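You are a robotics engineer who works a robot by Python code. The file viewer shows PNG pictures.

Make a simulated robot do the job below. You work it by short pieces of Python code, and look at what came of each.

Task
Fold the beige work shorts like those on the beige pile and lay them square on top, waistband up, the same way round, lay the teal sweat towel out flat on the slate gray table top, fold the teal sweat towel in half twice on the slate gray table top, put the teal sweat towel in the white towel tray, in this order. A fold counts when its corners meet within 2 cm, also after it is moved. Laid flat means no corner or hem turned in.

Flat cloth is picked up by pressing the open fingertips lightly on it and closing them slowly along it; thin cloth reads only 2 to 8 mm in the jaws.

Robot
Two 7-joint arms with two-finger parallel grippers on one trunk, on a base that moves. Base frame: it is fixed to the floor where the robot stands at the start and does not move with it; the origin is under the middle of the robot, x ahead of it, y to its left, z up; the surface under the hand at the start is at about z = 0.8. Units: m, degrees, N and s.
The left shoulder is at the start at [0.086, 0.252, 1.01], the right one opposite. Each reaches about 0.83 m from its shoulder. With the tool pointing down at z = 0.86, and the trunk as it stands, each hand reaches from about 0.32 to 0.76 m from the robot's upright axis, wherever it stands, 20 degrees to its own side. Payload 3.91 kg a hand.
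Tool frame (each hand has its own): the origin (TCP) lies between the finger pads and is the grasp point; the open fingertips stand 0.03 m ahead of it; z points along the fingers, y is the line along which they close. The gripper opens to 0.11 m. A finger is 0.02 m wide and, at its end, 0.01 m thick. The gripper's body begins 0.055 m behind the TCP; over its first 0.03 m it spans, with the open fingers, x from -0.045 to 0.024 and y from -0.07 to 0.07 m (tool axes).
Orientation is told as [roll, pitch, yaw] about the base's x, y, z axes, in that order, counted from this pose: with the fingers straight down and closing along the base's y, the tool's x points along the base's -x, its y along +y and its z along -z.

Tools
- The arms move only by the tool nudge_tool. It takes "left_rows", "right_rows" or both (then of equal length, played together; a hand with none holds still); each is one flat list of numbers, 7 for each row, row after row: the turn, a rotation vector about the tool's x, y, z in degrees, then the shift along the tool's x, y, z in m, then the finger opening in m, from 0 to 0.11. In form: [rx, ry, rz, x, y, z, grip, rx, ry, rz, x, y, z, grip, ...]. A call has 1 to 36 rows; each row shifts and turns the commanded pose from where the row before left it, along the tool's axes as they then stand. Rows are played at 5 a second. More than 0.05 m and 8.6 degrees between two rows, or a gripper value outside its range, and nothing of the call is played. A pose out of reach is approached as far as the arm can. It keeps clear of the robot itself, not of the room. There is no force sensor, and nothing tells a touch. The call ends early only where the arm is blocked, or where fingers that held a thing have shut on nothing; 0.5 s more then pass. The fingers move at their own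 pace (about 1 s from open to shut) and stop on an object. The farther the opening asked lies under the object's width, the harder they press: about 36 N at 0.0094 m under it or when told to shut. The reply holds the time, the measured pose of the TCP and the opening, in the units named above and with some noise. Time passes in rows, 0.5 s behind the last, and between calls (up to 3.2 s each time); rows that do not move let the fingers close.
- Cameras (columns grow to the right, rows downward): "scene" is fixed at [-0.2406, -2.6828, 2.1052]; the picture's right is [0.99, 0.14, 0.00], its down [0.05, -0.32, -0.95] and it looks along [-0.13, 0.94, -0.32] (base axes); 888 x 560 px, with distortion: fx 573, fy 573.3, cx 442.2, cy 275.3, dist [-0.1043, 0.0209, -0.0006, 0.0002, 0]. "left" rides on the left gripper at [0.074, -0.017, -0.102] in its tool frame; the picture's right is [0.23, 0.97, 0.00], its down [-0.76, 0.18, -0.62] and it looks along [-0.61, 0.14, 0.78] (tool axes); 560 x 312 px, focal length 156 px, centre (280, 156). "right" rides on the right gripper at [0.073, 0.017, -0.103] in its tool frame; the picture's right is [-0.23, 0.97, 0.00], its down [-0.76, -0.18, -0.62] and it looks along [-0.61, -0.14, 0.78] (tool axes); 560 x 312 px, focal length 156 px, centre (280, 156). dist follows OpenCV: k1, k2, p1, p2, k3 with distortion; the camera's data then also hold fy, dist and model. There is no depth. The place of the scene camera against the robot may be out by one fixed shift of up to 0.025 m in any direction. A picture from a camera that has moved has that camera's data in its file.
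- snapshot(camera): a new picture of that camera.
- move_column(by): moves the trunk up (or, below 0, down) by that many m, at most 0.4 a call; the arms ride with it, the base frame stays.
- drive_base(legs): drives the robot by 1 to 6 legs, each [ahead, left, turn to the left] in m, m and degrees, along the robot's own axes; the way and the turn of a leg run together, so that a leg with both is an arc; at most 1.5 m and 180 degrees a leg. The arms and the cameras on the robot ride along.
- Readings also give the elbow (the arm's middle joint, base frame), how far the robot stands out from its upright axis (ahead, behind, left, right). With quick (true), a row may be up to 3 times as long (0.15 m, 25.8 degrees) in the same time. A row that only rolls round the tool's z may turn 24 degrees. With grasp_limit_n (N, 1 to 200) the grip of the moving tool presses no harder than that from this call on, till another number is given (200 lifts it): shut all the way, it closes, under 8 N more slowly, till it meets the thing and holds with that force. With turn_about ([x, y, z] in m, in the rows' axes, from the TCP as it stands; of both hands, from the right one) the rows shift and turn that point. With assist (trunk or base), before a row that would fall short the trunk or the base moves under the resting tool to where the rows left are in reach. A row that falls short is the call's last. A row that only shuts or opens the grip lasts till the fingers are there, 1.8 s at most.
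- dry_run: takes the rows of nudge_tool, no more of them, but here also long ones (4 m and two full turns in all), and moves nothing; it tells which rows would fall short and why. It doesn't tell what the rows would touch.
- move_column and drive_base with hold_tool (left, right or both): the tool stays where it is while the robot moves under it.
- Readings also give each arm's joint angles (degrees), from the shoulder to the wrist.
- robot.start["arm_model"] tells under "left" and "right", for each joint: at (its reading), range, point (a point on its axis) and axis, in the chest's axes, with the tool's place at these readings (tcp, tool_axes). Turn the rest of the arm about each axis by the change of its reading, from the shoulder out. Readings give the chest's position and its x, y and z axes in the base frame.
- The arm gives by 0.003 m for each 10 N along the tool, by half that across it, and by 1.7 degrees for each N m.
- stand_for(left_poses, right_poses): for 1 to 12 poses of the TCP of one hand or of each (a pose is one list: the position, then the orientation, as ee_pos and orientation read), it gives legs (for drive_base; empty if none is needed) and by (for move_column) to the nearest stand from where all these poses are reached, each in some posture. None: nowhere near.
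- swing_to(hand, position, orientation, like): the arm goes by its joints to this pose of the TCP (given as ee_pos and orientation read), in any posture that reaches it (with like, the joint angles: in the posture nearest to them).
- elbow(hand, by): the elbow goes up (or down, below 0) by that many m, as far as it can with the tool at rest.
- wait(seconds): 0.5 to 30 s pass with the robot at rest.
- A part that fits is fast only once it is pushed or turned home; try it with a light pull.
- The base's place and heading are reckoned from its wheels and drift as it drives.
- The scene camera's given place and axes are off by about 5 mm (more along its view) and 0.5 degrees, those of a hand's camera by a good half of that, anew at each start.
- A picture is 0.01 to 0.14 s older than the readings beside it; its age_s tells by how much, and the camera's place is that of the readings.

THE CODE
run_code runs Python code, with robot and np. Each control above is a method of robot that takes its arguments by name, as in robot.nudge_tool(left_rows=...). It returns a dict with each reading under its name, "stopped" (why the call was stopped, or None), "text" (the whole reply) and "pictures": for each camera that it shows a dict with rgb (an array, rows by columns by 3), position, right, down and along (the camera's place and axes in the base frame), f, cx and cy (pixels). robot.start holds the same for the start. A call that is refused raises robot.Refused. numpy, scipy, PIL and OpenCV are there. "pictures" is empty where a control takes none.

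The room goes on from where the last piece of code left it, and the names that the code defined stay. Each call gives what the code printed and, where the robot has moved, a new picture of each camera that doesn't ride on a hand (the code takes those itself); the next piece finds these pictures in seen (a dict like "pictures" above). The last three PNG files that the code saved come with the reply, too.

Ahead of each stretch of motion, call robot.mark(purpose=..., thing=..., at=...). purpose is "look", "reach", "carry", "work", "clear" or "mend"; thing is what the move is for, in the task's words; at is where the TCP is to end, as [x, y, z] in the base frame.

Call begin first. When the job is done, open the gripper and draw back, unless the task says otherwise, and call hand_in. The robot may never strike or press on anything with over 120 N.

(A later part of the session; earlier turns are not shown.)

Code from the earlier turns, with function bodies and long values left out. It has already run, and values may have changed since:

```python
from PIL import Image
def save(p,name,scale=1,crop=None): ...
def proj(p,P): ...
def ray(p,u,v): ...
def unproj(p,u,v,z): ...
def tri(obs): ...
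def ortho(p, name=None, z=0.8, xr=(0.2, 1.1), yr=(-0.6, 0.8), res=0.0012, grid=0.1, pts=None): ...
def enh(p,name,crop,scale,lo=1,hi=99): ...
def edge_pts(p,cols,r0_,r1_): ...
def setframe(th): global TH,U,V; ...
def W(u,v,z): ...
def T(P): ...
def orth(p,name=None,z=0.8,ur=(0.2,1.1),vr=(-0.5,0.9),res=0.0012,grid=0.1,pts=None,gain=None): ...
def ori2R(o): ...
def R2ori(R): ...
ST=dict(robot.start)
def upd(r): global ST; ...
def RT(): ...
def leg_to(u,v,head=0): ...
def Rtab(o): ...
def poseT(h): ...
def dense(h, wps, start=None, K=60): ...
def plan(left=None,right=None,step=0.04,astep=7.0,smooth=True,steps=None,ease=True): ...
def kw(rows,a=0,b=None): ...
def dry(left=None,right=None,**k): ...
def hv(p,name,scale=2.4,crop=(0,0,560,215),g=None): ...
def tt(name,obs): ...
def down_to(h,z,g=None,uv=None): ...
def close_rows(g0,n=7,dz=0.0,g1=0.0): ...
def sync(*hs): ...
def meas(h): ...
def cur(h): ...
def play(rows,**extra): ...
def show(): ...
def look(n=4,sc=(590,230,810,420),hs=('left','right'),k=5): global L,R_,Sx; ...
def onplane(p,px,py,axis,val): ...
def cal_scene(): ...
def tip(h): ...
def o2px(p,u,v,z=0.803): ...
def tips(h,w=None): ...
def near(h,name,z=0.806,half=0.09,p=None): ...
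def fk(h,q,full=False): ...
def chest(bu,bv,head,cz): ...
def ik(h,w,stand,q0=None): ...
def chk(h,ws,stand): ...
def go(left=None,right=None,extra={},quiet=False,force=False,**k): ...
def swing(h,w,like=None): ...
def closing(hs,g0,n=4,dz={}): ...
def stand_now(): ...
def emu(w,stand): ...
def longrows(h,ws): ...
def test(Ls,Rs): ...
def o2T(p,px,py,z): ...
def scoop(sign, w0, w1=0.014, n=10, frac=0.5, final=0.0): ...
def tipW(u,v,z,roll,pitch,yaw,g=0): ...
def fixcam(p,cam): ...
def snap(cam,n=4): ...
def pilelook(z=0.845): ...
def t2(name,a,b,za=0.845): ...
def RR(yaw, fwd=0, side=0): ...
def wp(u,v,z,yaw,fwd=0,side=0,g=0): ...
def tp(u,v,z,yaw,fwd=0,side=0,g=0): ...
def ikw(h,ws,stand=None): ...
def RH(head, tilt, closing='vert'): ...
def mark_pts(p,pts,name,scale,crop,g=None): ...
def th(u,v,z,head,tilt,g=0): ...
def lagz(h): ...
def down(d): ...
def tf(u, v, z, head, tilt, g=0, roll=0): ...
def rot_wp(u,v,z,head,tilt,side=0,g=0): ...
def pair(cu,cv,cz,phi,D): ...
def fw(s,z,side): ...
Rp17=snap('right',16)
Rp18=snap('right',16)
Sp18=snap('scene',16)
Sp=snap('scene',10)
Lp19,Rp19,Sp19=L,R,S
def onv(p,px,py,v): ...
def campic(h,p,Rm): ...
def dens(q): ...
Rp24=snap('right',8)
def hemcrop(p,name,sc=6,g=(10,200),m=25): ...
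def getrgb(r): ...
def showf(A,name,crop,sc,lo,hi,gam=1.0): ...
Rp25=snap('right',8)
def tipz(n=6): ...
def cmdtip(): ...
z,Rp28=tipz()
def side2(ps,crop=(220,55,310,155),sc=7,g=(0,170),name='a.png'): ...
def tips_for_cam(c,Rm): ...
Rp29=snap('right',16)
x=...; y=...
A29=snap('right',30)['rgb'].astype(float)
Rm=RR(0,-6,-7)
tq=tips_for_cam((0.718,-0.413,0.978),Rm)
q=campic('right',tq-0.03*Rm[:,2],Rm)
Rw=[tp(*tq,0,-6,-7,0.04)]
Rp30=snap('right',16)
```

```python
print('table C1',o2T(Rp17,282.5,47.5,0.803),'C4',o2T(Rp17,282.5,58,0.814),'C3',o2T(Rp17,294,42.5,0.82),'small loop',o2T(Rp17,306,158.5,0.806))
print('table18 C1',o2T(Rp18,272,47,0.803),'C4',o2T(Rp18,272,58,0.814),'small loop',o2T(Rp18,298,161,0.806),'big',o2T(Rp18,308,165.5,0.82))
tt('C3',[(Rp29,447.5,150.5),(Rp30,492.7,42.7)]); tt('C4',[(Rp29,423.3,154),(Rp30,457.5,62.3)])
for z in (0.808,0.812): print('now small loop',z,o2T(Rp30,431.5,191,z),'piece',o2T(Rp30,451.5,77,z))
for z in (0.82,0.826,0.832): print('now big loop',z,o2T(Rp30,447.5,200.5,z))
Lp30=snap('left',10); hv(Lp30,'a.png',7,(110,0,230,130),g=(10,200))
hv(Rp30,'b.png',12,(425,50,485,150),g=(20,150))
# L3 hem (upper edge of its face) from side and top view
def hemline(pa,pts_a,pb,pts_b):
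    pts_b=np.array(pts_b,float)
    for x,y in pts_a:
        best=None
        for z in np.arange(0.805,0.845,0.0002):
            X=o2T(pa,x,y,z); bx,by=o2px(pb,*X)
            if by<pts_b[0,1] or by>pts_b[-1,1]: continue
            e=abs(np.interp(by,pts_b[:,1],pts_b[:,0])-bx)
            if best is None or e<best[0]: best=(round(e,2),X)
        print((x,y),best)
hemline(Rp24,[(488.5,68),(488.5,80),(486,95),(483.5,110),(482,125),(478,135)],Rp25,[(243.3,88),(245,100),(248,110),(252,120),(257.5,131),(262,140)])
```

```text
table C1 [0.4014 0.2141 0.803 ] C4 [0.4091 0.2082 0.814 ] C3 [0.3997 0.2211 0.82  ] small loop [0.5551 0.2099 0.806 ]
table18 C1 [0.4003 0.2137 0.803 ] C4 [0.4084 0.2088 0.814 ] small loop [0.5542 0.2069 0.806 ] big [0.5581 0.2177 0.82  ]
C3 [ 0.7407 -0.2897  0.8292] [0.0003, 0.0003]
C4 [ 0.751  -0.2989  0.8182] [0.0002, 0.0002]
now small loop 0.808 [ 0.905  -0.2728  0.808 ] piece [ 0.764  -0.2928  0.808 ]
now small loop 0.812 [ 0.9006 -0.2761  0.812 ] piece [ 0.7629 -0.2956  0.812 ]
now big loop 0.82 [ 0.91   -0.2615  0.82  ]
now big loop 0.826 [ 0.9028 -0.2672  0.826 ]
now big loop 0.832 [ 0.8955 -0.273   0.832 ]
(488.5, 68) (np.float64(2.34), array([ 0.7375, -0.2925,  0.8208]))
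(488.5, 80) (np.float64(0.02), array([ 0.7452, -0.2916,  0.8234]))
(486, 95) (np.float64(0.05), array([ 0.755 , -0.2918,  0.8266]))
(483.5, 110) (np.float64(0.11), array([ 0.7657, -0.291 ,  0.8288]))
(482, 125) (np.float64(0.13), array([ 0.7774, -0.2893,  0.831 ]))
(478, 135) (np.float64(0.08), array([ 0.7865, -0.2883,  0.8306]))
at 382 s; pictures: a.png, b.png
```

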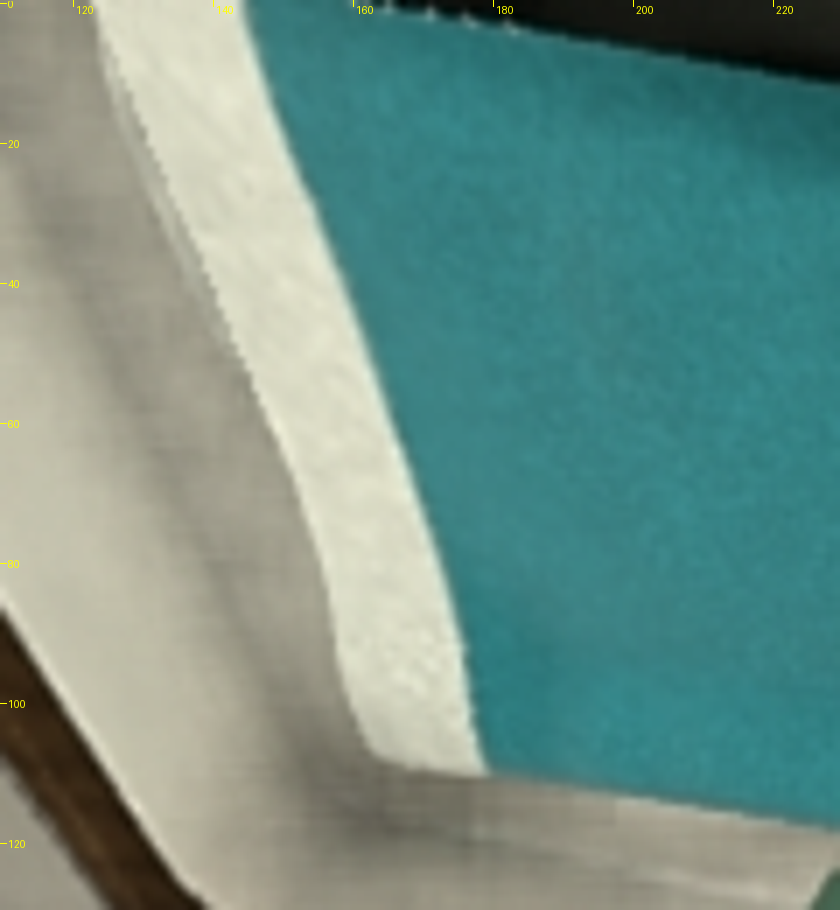

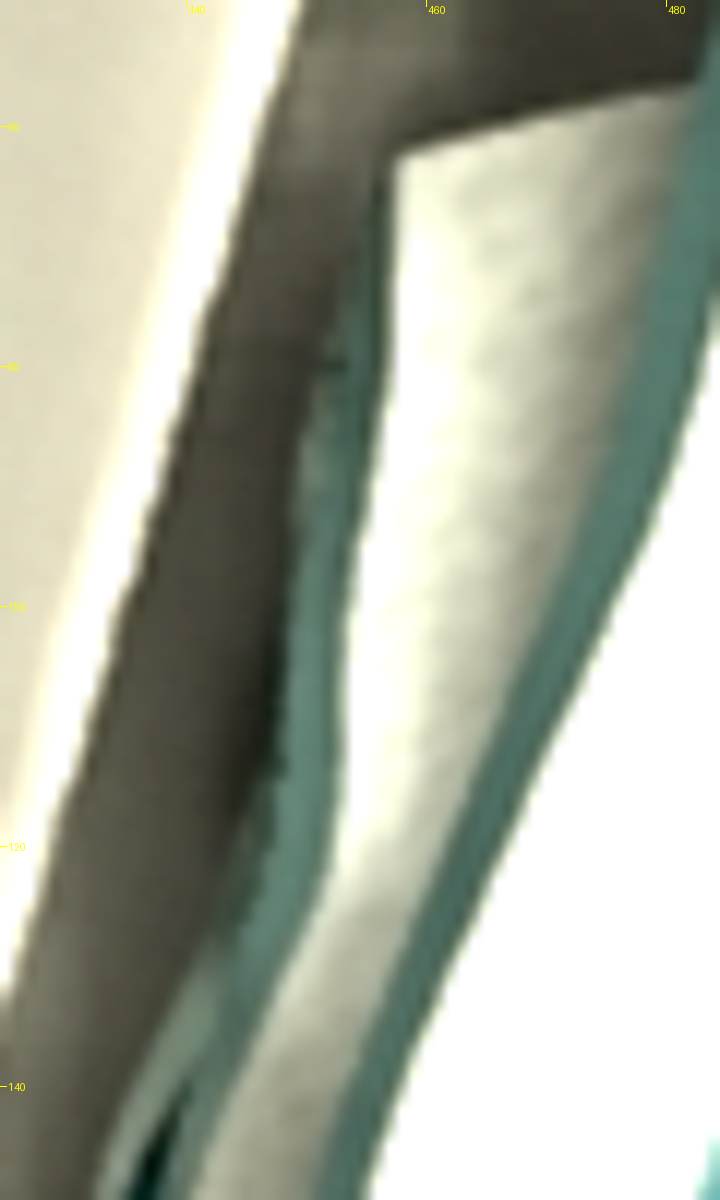

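```python
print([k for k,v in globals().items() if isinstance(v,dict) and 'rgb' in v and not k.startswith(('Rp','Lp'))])
# L4 near edge: Rp30 vs Rp29 and Lp30 ; band boundary: Rp30 vs Lp30
def edge_pts(p,xs,y0,y1,thr=None):
    g=p['rgb'].astype(float).sum(2); out=[]
    for x in xs:
        a,b=int(y0(x)),int(y1(x)); col=g[a:b,x]; d=np.diff(col); i=int(np.argmax(d))
        lo,hi=max(i-1,0),min(i+2,len(d)); w=np.clip(d[lo:hi],0,None)
        out.append((x,a+0.5+(w*np.arange(lo,hi)).sum()/w.sum()))
    return out
e30=edge_pts(Rp30,range(495,560,6),lambda x:42-(x-493)*0.27-6,lambda x:42-(x-493)*0.27+6)
e29=edge_pts(Rp29,range(450,560,3),lambda x:150-(x-450)*0.085-3,lambda x:150-(x-450)*0.085+5)
e29=np.array(e29)
for x,y in e30:
    best=None
    for z in np.arange(0.81,0.85,0.0002):
        X=o2T(Rp30,x,y,z); bx,by=o2px(Rp29,*X)
        if bx<450 or bx>558: continue
        e=abs(np.interp(bx,e29[:,0],e29[:,1])-by)
        if best is None or e<best[0]: best=(round(e,2),X)
    print(x,round(y,1),best)
print('L2 hem',[tuple(o2T(Rp30,x,y,0.812).tolist()) for x,y in [(441,131),(436,140),(432.5,150),(431,165),(430.5,180)]])
print('L3 hem',[tuple(o2T(Rp30,x,y,z).tolist()) for x,y,z in [(452.5,121,0.831),(447.5,133,0.828),(442,143,0.822),(438.5,153,0.819),(436,170,0.818)]])
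for u,f in [(0.82,4),(0.825,6),(0.83,8),(0.84,10)]:
    ikw('right',[tp(u,-0.27,0.812,0,f,14,0.05),tp(u,-0.255,0.815,0,f,24,0.0),tp(u,-0.235,0.91,0,f+4,24,0.0)])
print({k:v for k,v in ST.items() if 'stand' in k or 'ahead' in k})
```

```text
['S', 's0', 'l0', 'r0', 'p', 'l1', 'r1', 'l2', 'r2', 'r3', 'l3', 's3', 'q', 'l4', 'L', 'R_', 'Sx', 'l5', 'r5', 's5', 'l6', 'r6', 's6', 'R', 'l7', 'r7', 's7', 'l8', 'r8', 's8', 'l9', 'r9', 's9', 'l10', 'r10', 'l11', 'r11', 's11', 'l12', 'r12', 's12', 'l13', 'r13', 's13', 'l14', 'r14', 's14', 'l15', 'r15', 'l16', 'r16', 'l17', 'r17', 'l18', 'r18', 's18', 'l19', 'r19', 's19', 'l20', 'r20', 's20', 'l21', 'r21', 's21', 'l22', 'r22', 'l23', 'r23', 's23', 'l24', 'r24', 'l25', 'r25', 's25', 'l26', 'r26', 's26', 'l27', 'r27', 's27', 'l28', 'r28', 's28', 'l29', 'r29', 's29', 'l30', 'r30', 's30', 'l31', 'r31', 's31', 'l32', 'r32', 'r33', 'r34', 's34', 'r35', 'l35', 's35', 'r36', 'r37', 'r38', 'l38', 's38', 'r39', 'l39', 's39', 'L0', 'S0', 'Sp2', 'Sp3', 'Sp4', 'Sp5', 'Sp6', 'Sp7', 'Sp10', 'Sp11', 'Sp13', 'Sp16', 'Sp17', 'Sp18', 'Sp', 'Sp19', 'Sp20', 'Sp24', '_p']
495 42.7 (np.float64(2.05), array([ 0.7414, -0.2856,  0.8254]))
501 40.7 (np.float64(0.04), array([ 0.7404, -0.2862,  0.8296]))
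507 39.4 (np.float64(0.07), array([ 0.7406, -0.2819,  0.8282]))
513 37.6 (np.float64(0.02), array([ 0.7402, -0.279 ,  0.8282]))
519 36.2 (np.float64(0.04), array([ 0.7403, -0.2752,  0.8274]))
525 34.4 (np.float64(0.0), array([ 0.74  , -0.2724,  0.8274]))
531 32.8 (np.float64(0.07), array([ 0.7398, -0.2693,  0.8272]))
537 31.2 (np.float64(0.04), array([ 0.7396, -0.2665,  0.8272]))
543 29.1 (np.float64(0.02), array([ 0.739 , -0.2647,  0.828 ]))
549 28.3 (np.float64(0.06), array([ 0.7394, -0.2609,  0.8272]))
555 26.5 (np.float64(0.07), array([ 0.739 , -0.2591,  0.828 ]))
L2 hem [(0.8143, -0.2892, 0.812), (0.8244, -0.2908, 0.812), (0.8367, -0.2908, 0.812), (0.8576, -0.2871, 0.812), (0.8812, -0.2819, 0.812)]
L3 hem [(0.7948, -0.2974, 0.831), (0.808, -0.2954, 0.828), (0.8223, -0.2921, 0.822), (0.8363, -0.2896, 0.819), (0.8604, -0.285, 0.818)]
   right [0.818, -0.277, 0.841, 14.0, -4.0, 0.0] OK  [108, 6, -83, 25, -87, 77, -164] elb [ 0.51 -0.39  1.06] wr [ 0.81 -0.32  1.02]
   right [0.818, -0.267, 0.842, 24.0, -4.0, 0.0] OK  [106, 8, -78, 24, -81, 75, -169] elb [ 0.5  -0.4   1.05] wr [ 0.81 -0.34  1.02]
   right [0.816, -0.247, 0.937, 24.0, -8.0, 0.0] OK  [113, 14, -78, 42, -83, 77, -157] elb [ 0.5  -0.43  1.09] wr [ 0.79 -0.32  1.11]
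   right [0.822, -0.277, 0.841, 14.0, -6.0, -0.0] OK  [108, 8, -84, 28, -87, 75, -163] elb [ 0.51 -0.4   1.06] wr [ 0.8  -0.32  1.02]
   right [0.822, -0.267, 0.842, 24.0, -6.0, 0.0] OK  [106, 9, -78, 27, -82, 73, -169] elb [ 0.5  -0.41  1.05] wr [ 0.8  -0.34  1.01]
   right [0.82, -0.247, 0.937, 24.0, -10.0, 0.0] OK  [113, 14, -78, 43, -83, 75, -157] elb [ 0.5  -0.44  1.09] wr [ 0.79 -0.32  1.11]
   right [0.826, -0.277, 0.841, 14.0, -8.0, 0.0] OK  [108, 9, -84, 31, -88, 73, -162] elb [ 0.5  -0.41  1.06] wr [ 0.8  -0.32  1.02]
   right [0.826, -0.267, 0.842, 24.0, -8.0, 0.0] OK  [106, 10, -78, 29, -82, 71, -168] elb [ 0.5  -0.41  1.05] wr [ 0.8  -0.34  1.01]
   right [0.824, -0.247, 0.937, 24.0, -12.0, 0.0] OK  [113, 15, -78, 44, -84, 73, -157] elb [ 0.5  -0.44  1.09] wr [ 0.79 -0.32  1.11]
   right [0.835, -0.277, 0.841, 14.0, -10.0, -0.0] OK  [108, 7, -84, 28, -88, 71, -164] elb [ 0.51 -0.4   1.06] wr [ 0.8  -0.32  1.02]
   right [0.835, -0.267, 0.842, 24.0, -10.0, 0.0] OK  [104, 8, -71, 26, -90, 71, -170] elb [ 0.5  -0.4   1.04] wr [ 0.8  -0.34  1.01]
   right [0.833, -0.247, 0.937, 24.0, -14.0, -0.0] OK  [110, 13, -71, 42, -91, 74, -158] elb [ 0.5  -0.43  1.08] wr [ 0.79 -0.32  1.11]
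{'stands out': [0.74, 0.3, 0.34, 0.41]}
at 382 s; pictures: none, as the robot has not moved
```

```python
def scrop(p,name,c,half=45,sc=10):
    x,y=[int(k) for k in proj(p,W(*c))]
    Image.fromarray(p['rgb'][y-half:y+half,x-half:x+half]).resize((2*half*sc,2*half*sc),Image.BICUBIC).save(name)
scrop(Sp19,'a.png',(0.67,-0.15,0.93))
scrop(Sp,'b.png',(0.67,-0.15,0.90))
scrop(Sp18,'c.png',(0.48,0.3,0.83))
```

```text
at 382 s; pictures: a.png, b.png, c.png
```

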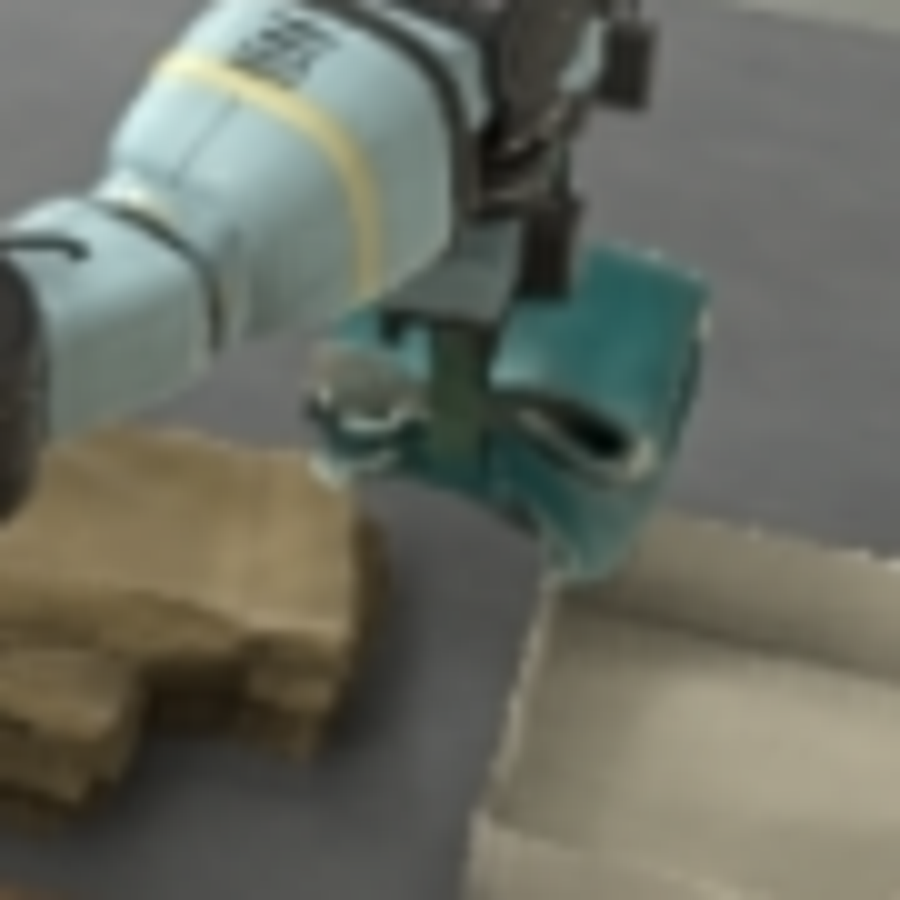

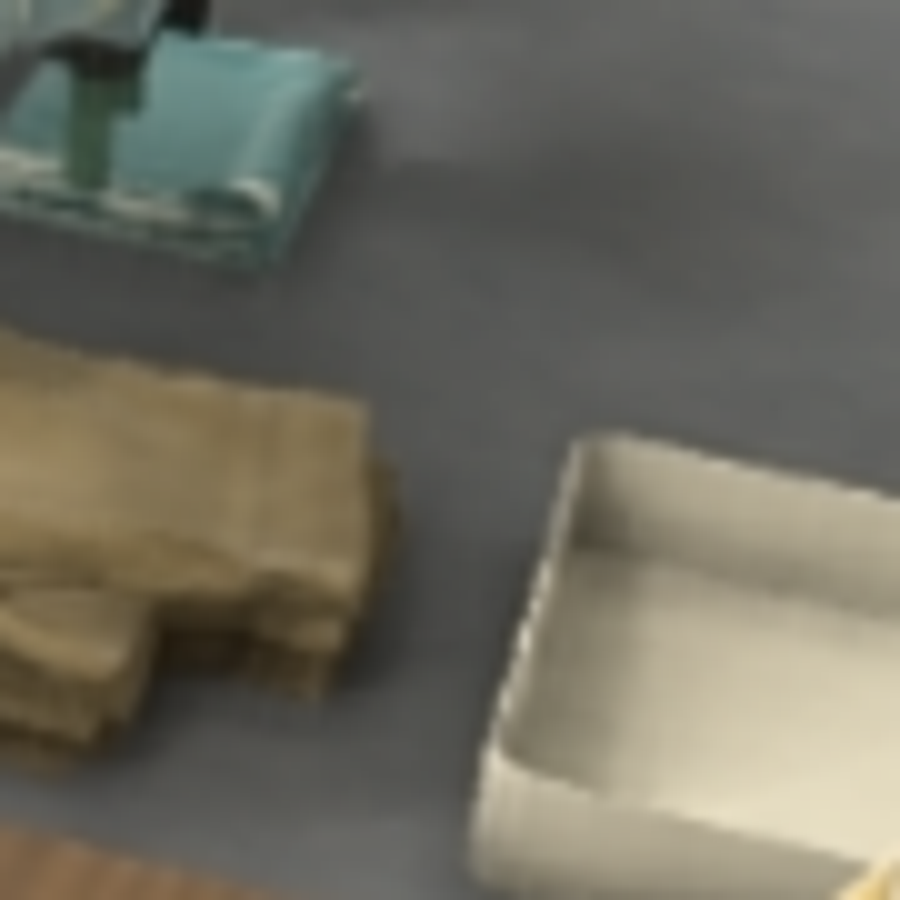

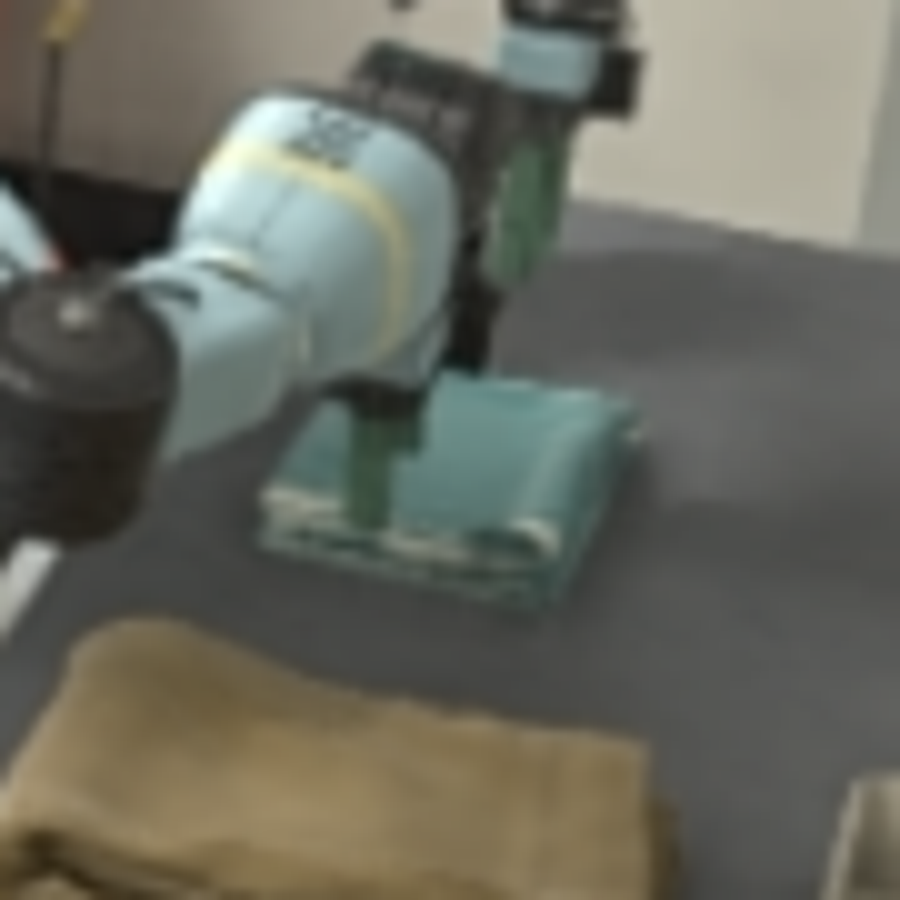

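```python
Rw=[tp(0.773,-0.437,0.882,0,-3,-3,0.038),tp(0.766,-0.385,0.902,1,0,1,0.037),tp(0.760,-0.298,0.893,3,0,5,0.037),tp(0.759,-0.2865,0.862,3,0,7,0.037),tp(0.759,-0.2865,0.836,3,0,7,0.037)]
ikw('right',Rw)
robot.mark(purpose="mend",thing="teal sweat towel",at=W(*tp(0.759,-0.2865,0.817,3,0,7)[0]).tolist())
go(None,Rw,steps=[0.03,0.04,0.04,0.022,0.012])
Rp31=snap('right',8); hv(Rp31,'a.png',2.4,(0,0,560,230)); hv(Rp31,'b.png',8,(205,70,335,180),g=(0,180))
```

```text
right [0.775, -0.435, 0.912, -3.0, 3.0, 0.0] OK  [117, 26, -92, 47, -91, 93, -160] elb [ 0.49 -0.5   1.11] wr [ 0.78 -0.43  1.1 ]
   right [0.766, -0.386, 0.932, 1.0, -0.017, 1.0] OK  [118, 28, -89, 57, -89, 91, -152] elb [ 0.48 -0.51  1.11] wr [ 0.77 -0.39  1.12]
   right [0.76, -0.301, 0.923, 4.993, -0.261, 2.989] OK  [117, 21, -88, 58, -87, 89, -147] elb [ 0.5  -0.48  1.1 ] wr [ 0.76 -0.32  1.11]
   right [0.759, -0.29, 0.892, 6.991, -0.365, 2.978] OK  [113, 21, -88, 58, -88, 85, -146] elb [ 0.5  -0.47  1.09] wr [ 0.76 -0.31  1.08]
   right [0.759, -0.29, 0.866, 6.991, -0.365, 2.978] OK  [111, 20, -88, 58, -89, 83, -147] elb [ 0.49 -0.47  1.07] wr [ 0.76 -0.31  1.05]
left [ 0.785  -0.0802  0.9643] [ -5.  -10.1  -1.5] lag mm [ 0.2 -0.8 -0.1] w 0.05 q [119.3, 7.2, -79.2, 52.8, 79.9, -87.8, 43.5]
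right [ 0.7589 -0.2902  0.8656] [ 7.  -0.2  2.9] lag mm [-0.1 -0.1 -0.2] w 0.0367 q [108.1, 20.7, -76.5, 59.2, -98.2, 88.5, -146.4]
base [ 0.114 -0.128] -0.6 t 384.2 stopped None chest [ 0.164 -0.127  1.114] [-0.369, 0.145]
at 384 s; pictures: scene, a.png, b.png
```

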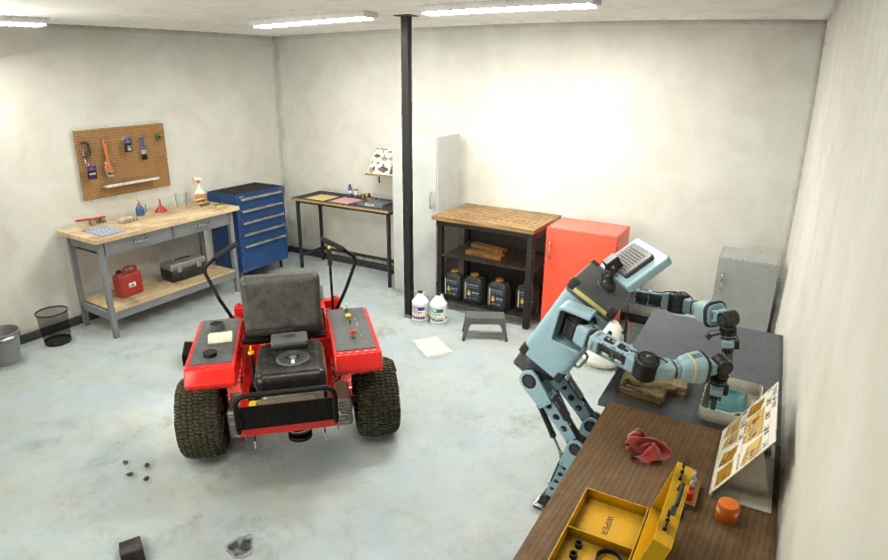

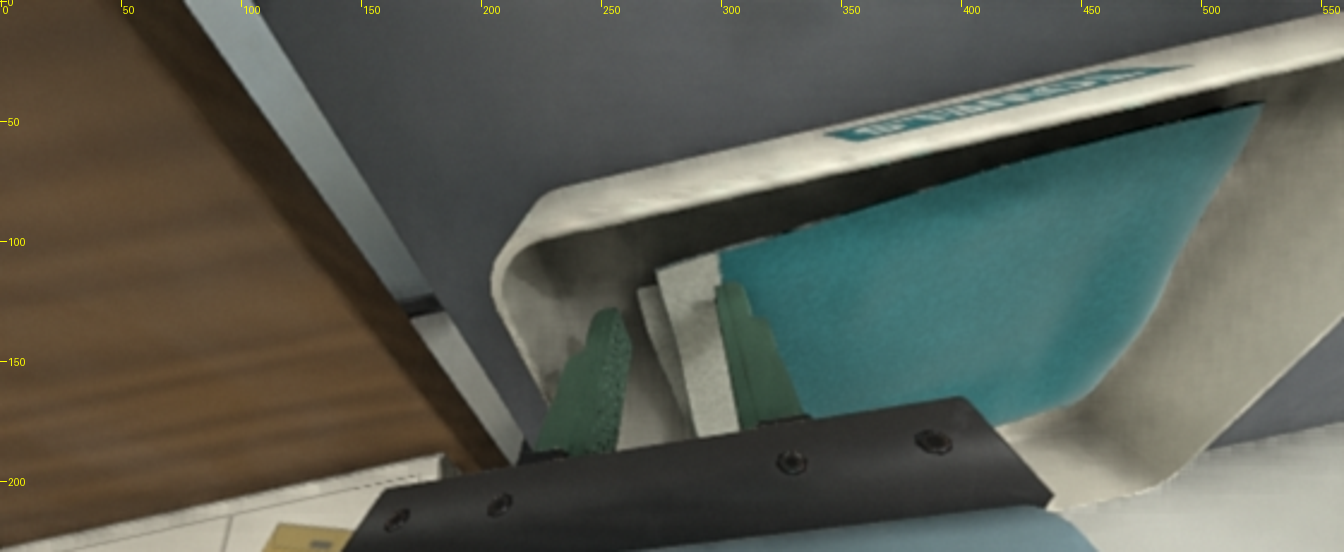

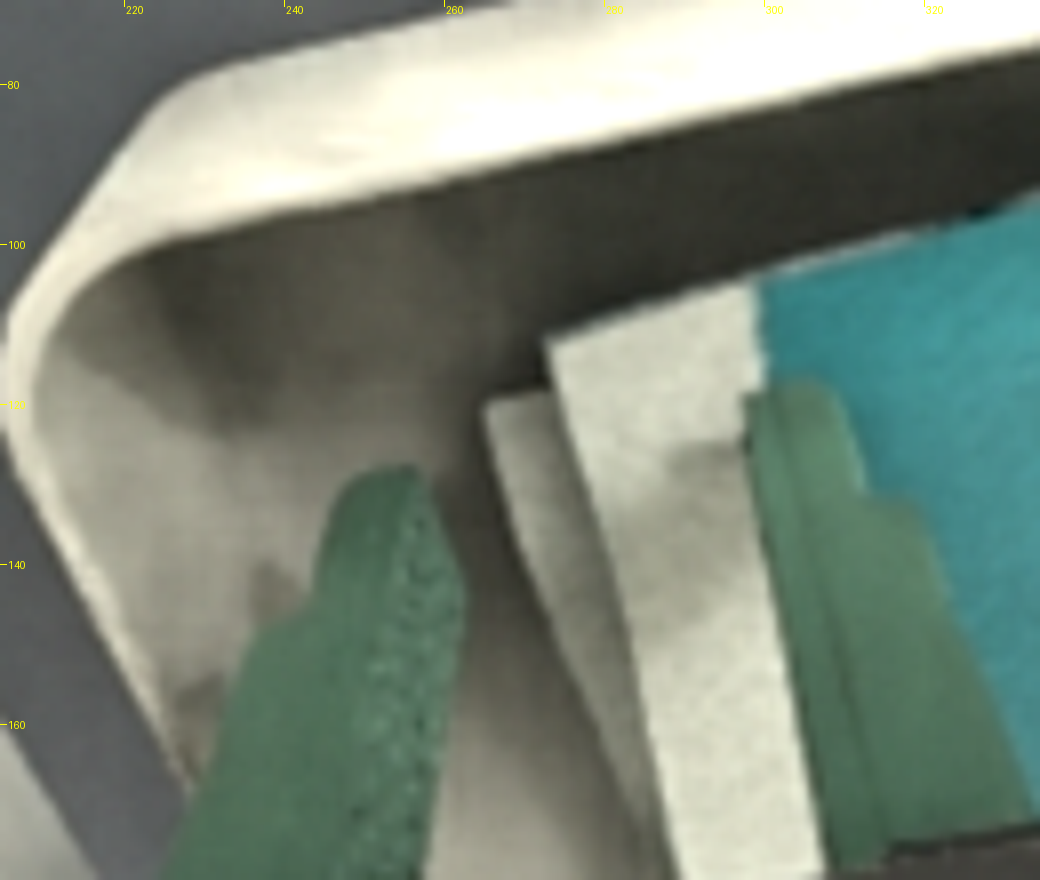

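```python
print('C4',o2T(Rp31,265,119.5,0.818),'C3',o2T(Rp31,273,112,0.829))
print('outer near',o2T(Rp31,256.5,128,0.8335),'outer far',o2T(Rp31,262.5,143,0.8335),'inner near',o2T(Rp31,297.5,119,0.838))
tt('C4',[(Rp31,265,119.5),(Rp30,457.5,62.3)])
go(None,[tp(0.7595,-0.2865,0.8172,3,0,7,0.037)],step=0.007)
Rp32=snap('right',8); hv(Rp32,'b.png',8,(205,70,335,180),g=(0,180)); print(lagz('right'))
```

```text
C4 [ 0.7515 -0.2989  0.818 ] C3 [ 0.7412 -0.2894  0.829 ]
outer near [ 0.7512 -0.3078  0.8335] outer far [ 0.7688 -0.3064  0.8335] inner near [ 0.749  -0.2689  0.838 ]
C4 [ 0.7512 -0.299   0.8181] [0.0003, 0.0003]
left [ 0.7848 -0.0803  0.9643] [ -5.  -10.1  -1.5] lag mm [-0.  -0.9 -0.1] w 0.05 q [119.3, 7.2, -79.2, 52.8, 79.9, -87.7, 43.5]
right [ 0.7588 -0.2906  0.8479] [ 7.  -0.3  2.9] lag mm [-0.7 -0.4  0.9] w 0.0367 q [106.6, 20.4, -77.0, 58.4, -98.9, 86.8, -147.0]
base [ 0.114 -0.128] -0.6 t 385.2 stopped None chest [ 0.164 -0.127  1.114] [-0.369, 0.145]
0.9236154507602512
at 385 s; pictures: scene, b.png
```

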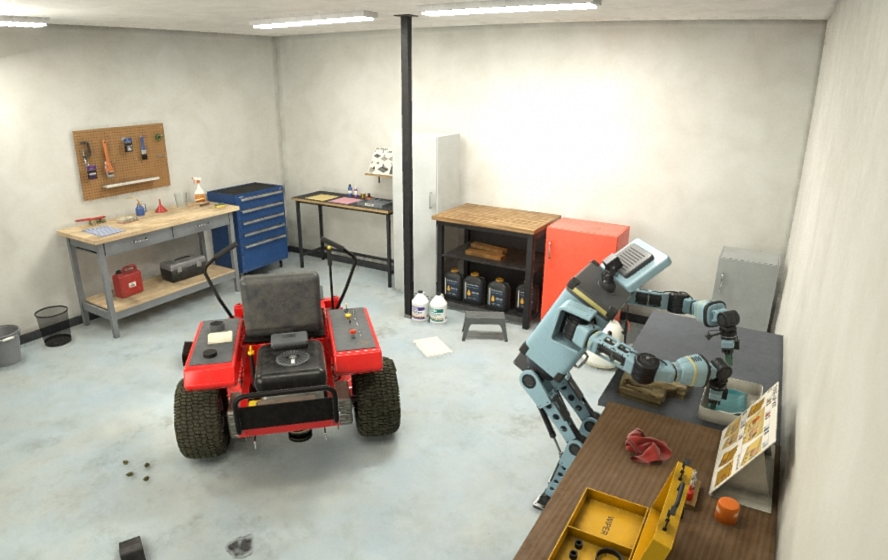

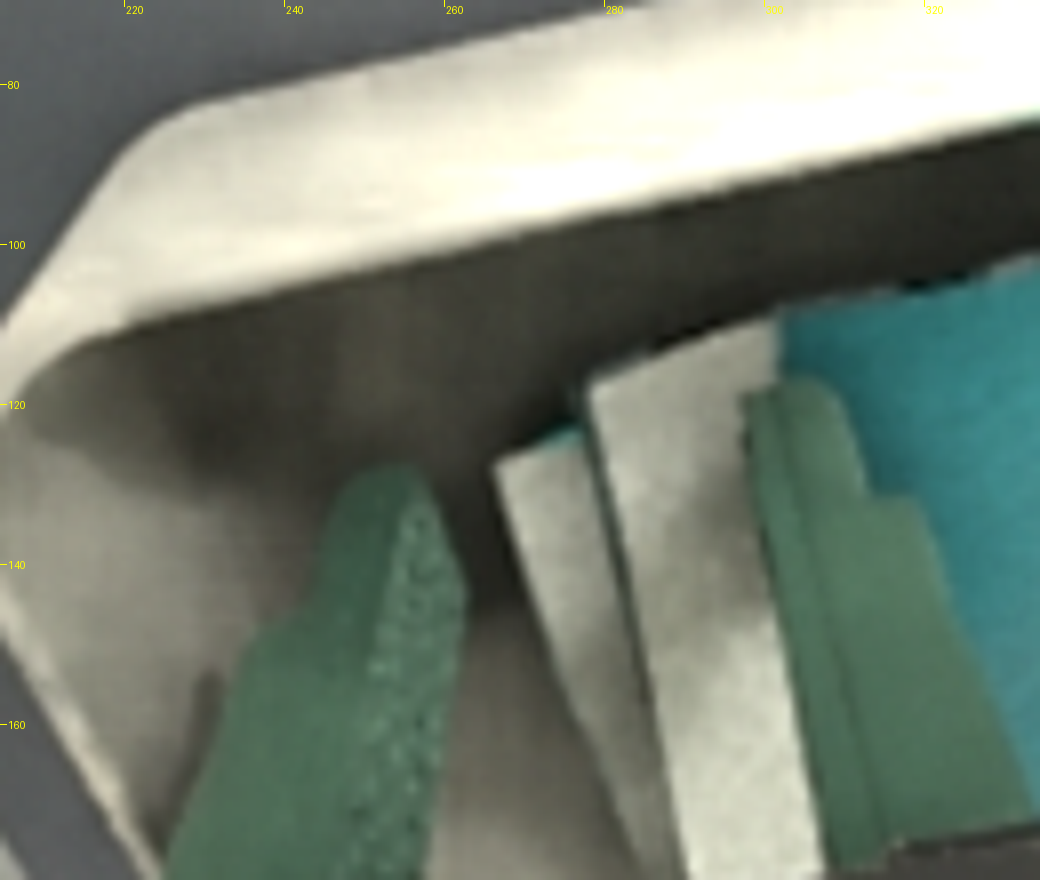

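```python
robot.mark(purpose="mend",thing="teal sweat towel",at=W(0.759,-0.276,0.849).tolist())
play({'right':scoop(+1,0.037,0.013,n=8)}); show()
Rp33=snap('right',8); hv(Rp33,'b.png',8,(205,70,335,180),g=(0,180)); print(lagz('right'))
```

```text
left [ 0.7848 -0.0803  0.9644] [ -5.  -10.1  -1.5] lag mm [-0.  -0.9 -0. ] w 0.05 q [119.3, 7.2, -79.2, 52.8, 79.9, -87.8, 43.5]
right [ 0.7585 -0.2786  0.8494] [ 6.9 -0.3  2.9] lag mm [-0.3 -0.3  1. ] w 0.0066 q [106.9, 19.1, -77.1, 58.1, -99.1, 86.9, -146.0]
base [ 0.114 -0.128] -0.6 t 392.1 stopped None chest [ 0.164 -0.127  1.114] [-0.369, 0.145]
0.9631875422936309
at 392 s; pictures: scene, b.png
```

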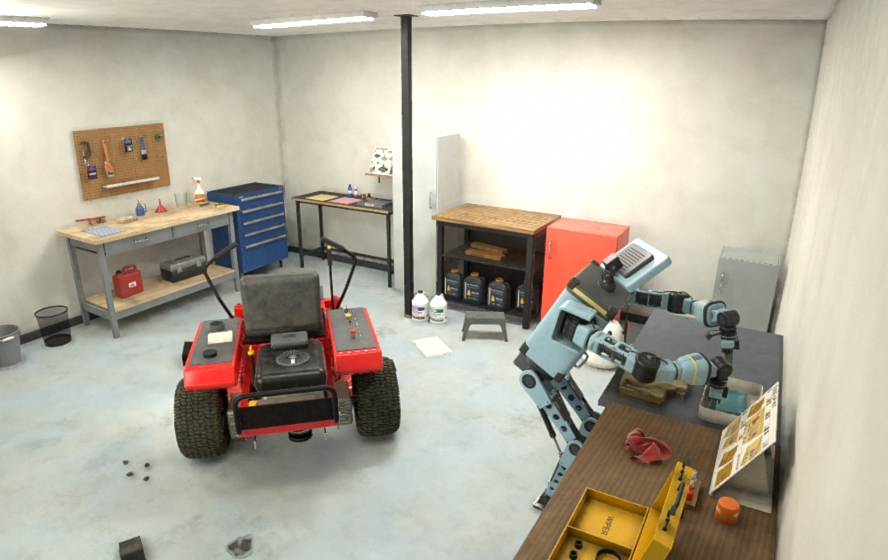

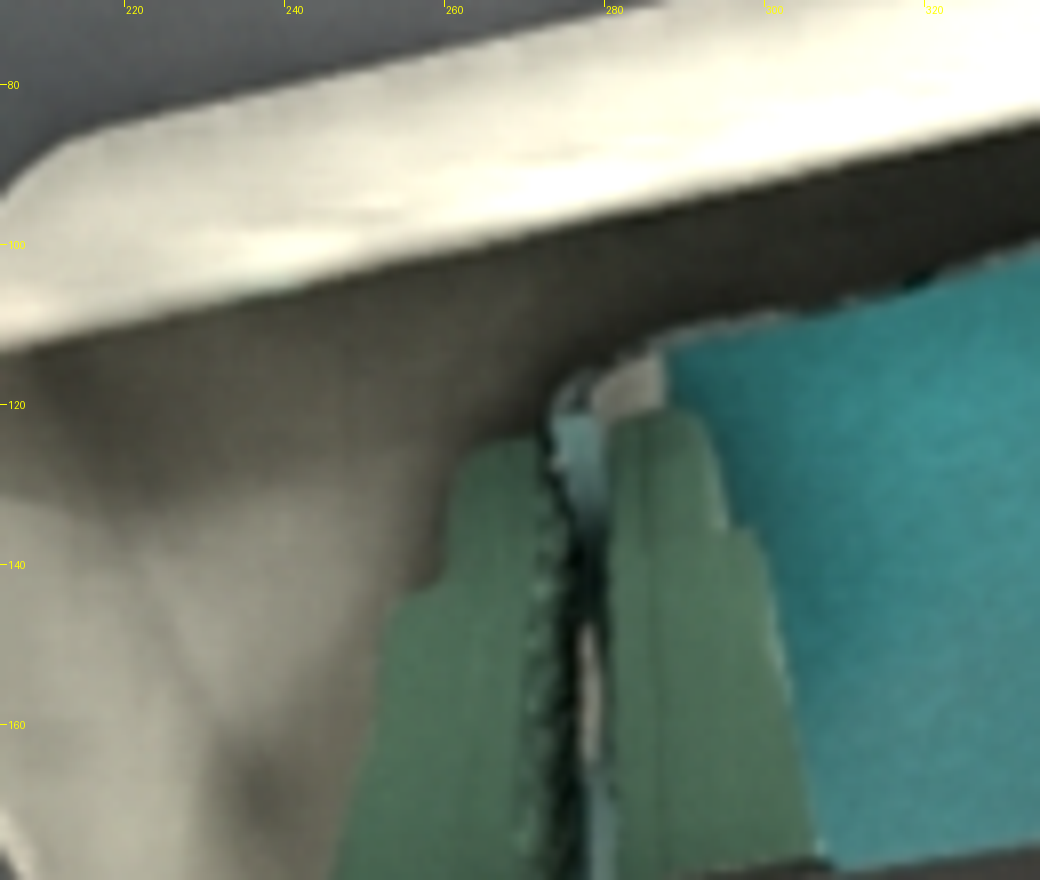

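```python
Rw=[tp(0.760,-0.272,0.836,3,1,10,0.0),tp(0.764,-0.258,0.872,3,6,20,0.0)]
q=campic('right',Rw[-1][0],Rw[-1][1]); print(T(q['position']),np.round(o2px(q,0.765,-0.293,0.81)),np.round(o2px(q,0.80,-0.29,0.82)))
robot.mark(purpose="mend",thing="teal sweat towel",at=W(*Rw[-1][0]).tolist())
go(None,Rw,step=0.01)
Rp34=snap('right',12); hv(Rp34,'a.png',2.4,(0,0,560,230)); hv(Rp34,'b.png',8,(205,50,345,170),g=(0,180))
Lp34=snap('left',6); hv(Lp34,'c.png',4,(60,0,360,160))
```

```text
[ 0.67677642 -0.29196991  0.99201076] [235. 115.] [247. 142.]
left [ 0.785  -0.0802  0.9643] [ -5.  -10.1  -1.5] lag mm [ 0.1 -0.9 -0.1] w 0.05 q [119.3, 7.2, -79.2, 52.8, 79.9, -87.8, 43.5]
right [ 0.7612 -0.2675  0.8999] [19.8 -7.1  2.5] lag mm [ 0.2  0.8 -0.1] w 0.0063 q [106.2, 25.4, -70.1, 67.6, -94.5, 81.0, -145.5]
base [ 0.114 -0.128] -0.6 t 394.5 stopped None chest [ 0.164 -0.127  1.114] [-0.369, 0.145]
at 395 s; pictures: scene, a.png, b.png, c.png
```

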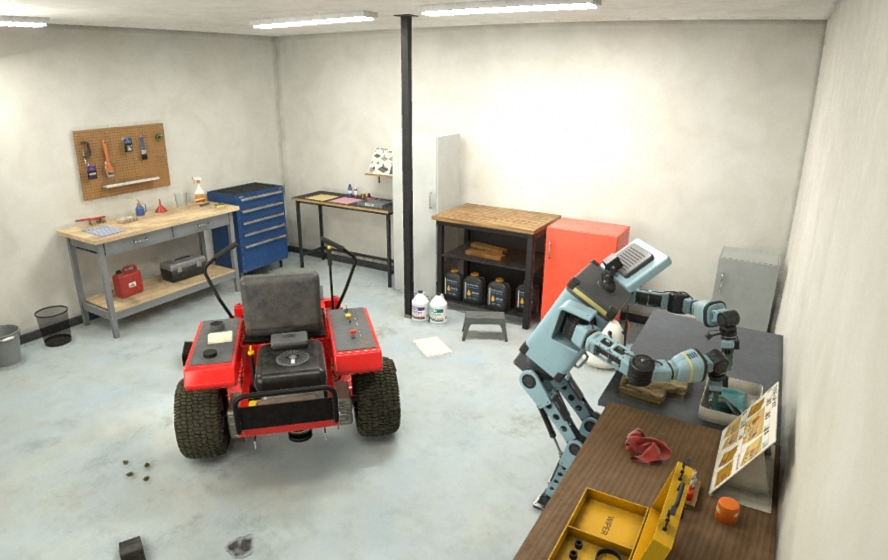

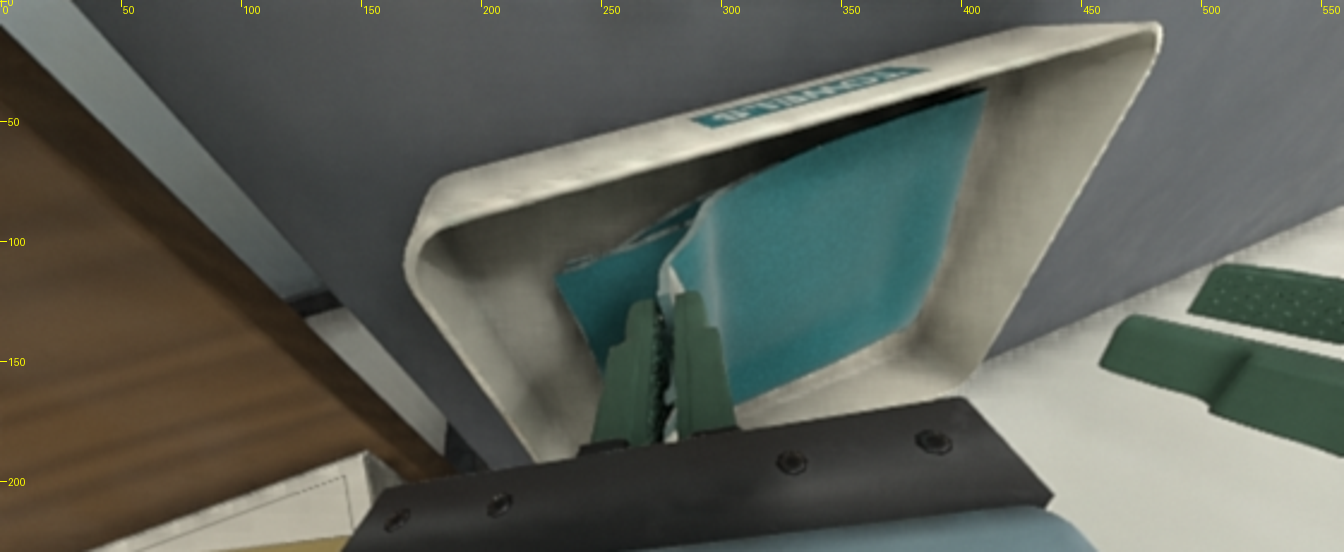

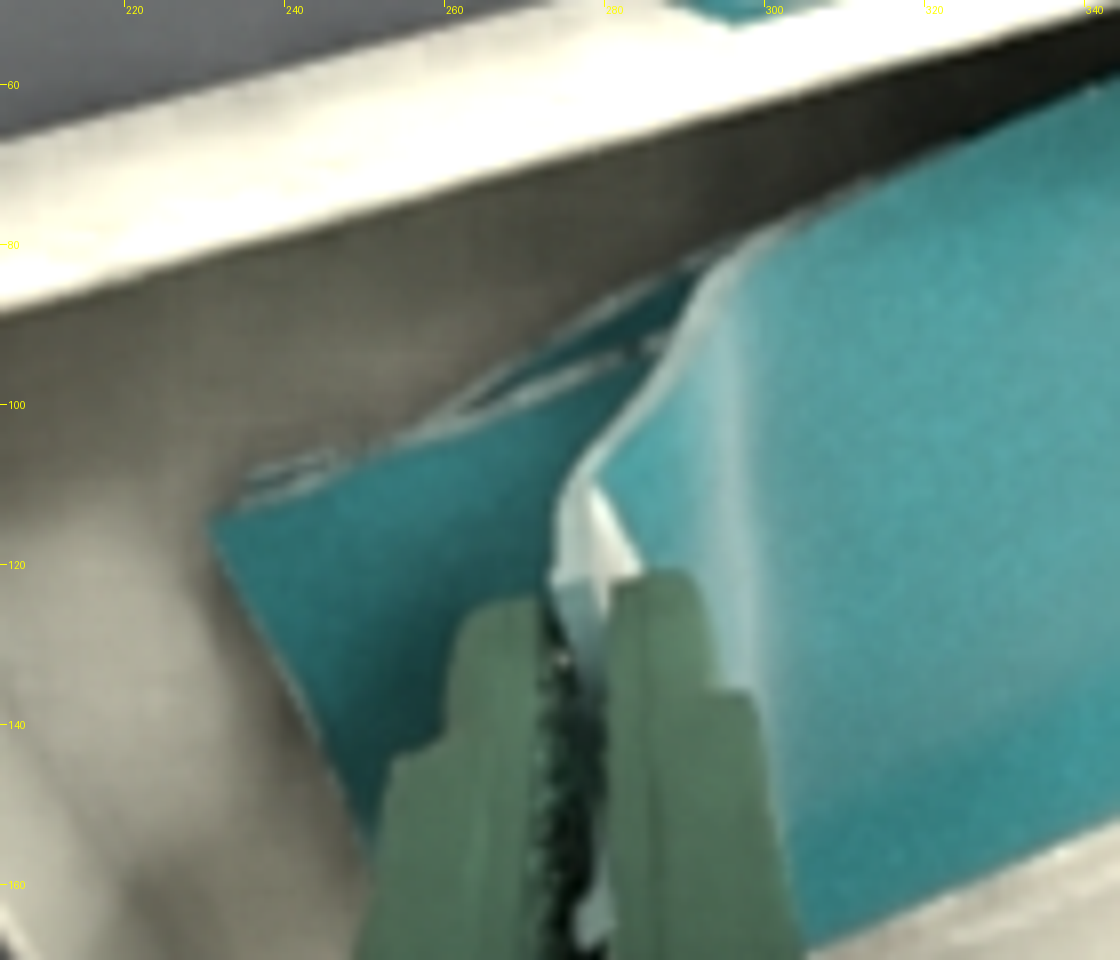

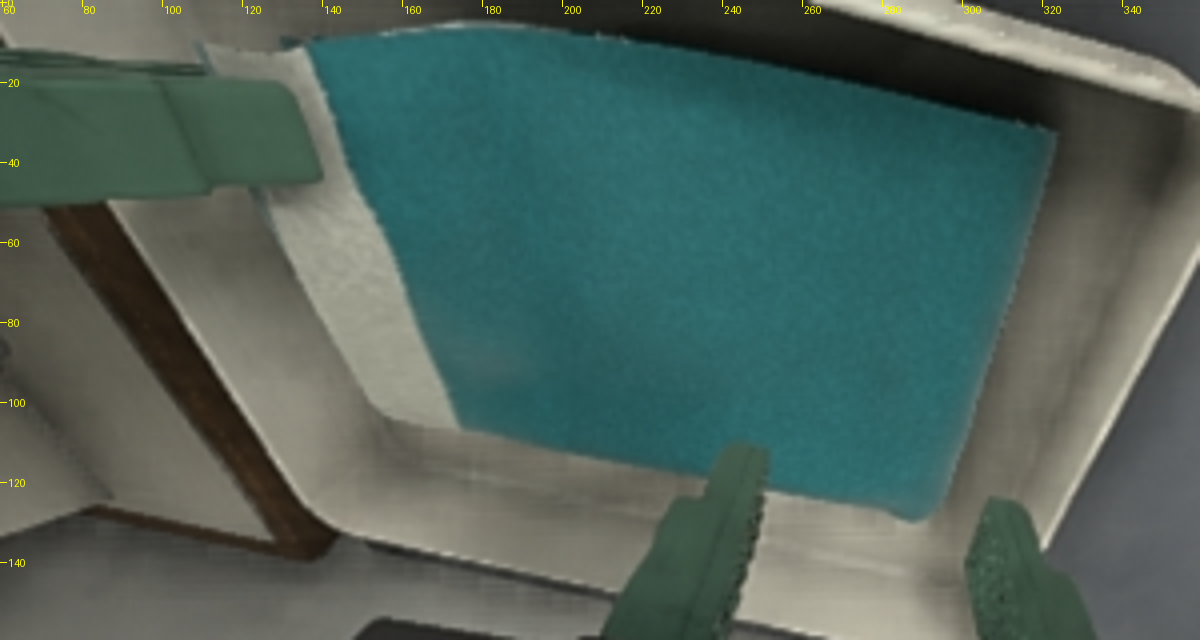

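```python
hv(Rp34,'b.png',16,(222,92,290,150),g=(20,170))
for z in (0.810,0.814,0.818): print('C2',o2T(Rp34,230.5,114.5,z))
for z in (0.806,0.809): print('C1',o2T(Rp34,234.5,108.7,z))
print('L1 edge',[tuple(o2T(Rp34,x,y,0.807).tolist()) for x,y in [(246,106),(262,98),(275,91),(290,82)]])
print('L2 edge',[tuple(o2T(Rp34,x,y,0.814).tolist()) for x,y in [(246,109.5),(262,103),(275,97.5),(286,93.5)]])
print('L2 hem',[tuple(o2T(Rp34,x,y,0.814).tolist()) for x,y in [(236,126),(242,138),(250,156)]])
orth(Rp34,'a.png',0.812,(0.72,0.84),(-0.32,-0.18),0.00015,0.01,gain=(20,170))
```

```text
C2 [ 0.7621 -0.2974  0.81  ]
C2 [ 0.7602 -0.2973  0.814 ]
C2 [ 0.7583 -0.2972  0.818 ]
C1 [ 0.7585 -0.2906  0.806 ]
C1 [ 0.7572 -0.2906  0.809 ]
L1 edge [(0.759, -0.2766, 0.807), (0.7553, -0.2551, 0.807), (0.7517, -0.2374, 0.807), (0.7464, -0.2167, 0.807)]
L2 edge [(0.76, -0.2784, 0.814), (0.7582, -0.2578, 0.814), (0.7564, -0.2407, 0.814), (0.7556, -0.2261, 0.814)]
L2 hem [(0.7765, -0.2963, 0.814), (0.796, -0.2949, 0.814), (0.8304, -0.2936, 0.814)]
at 395 s; pictures: b.png, a.png
```

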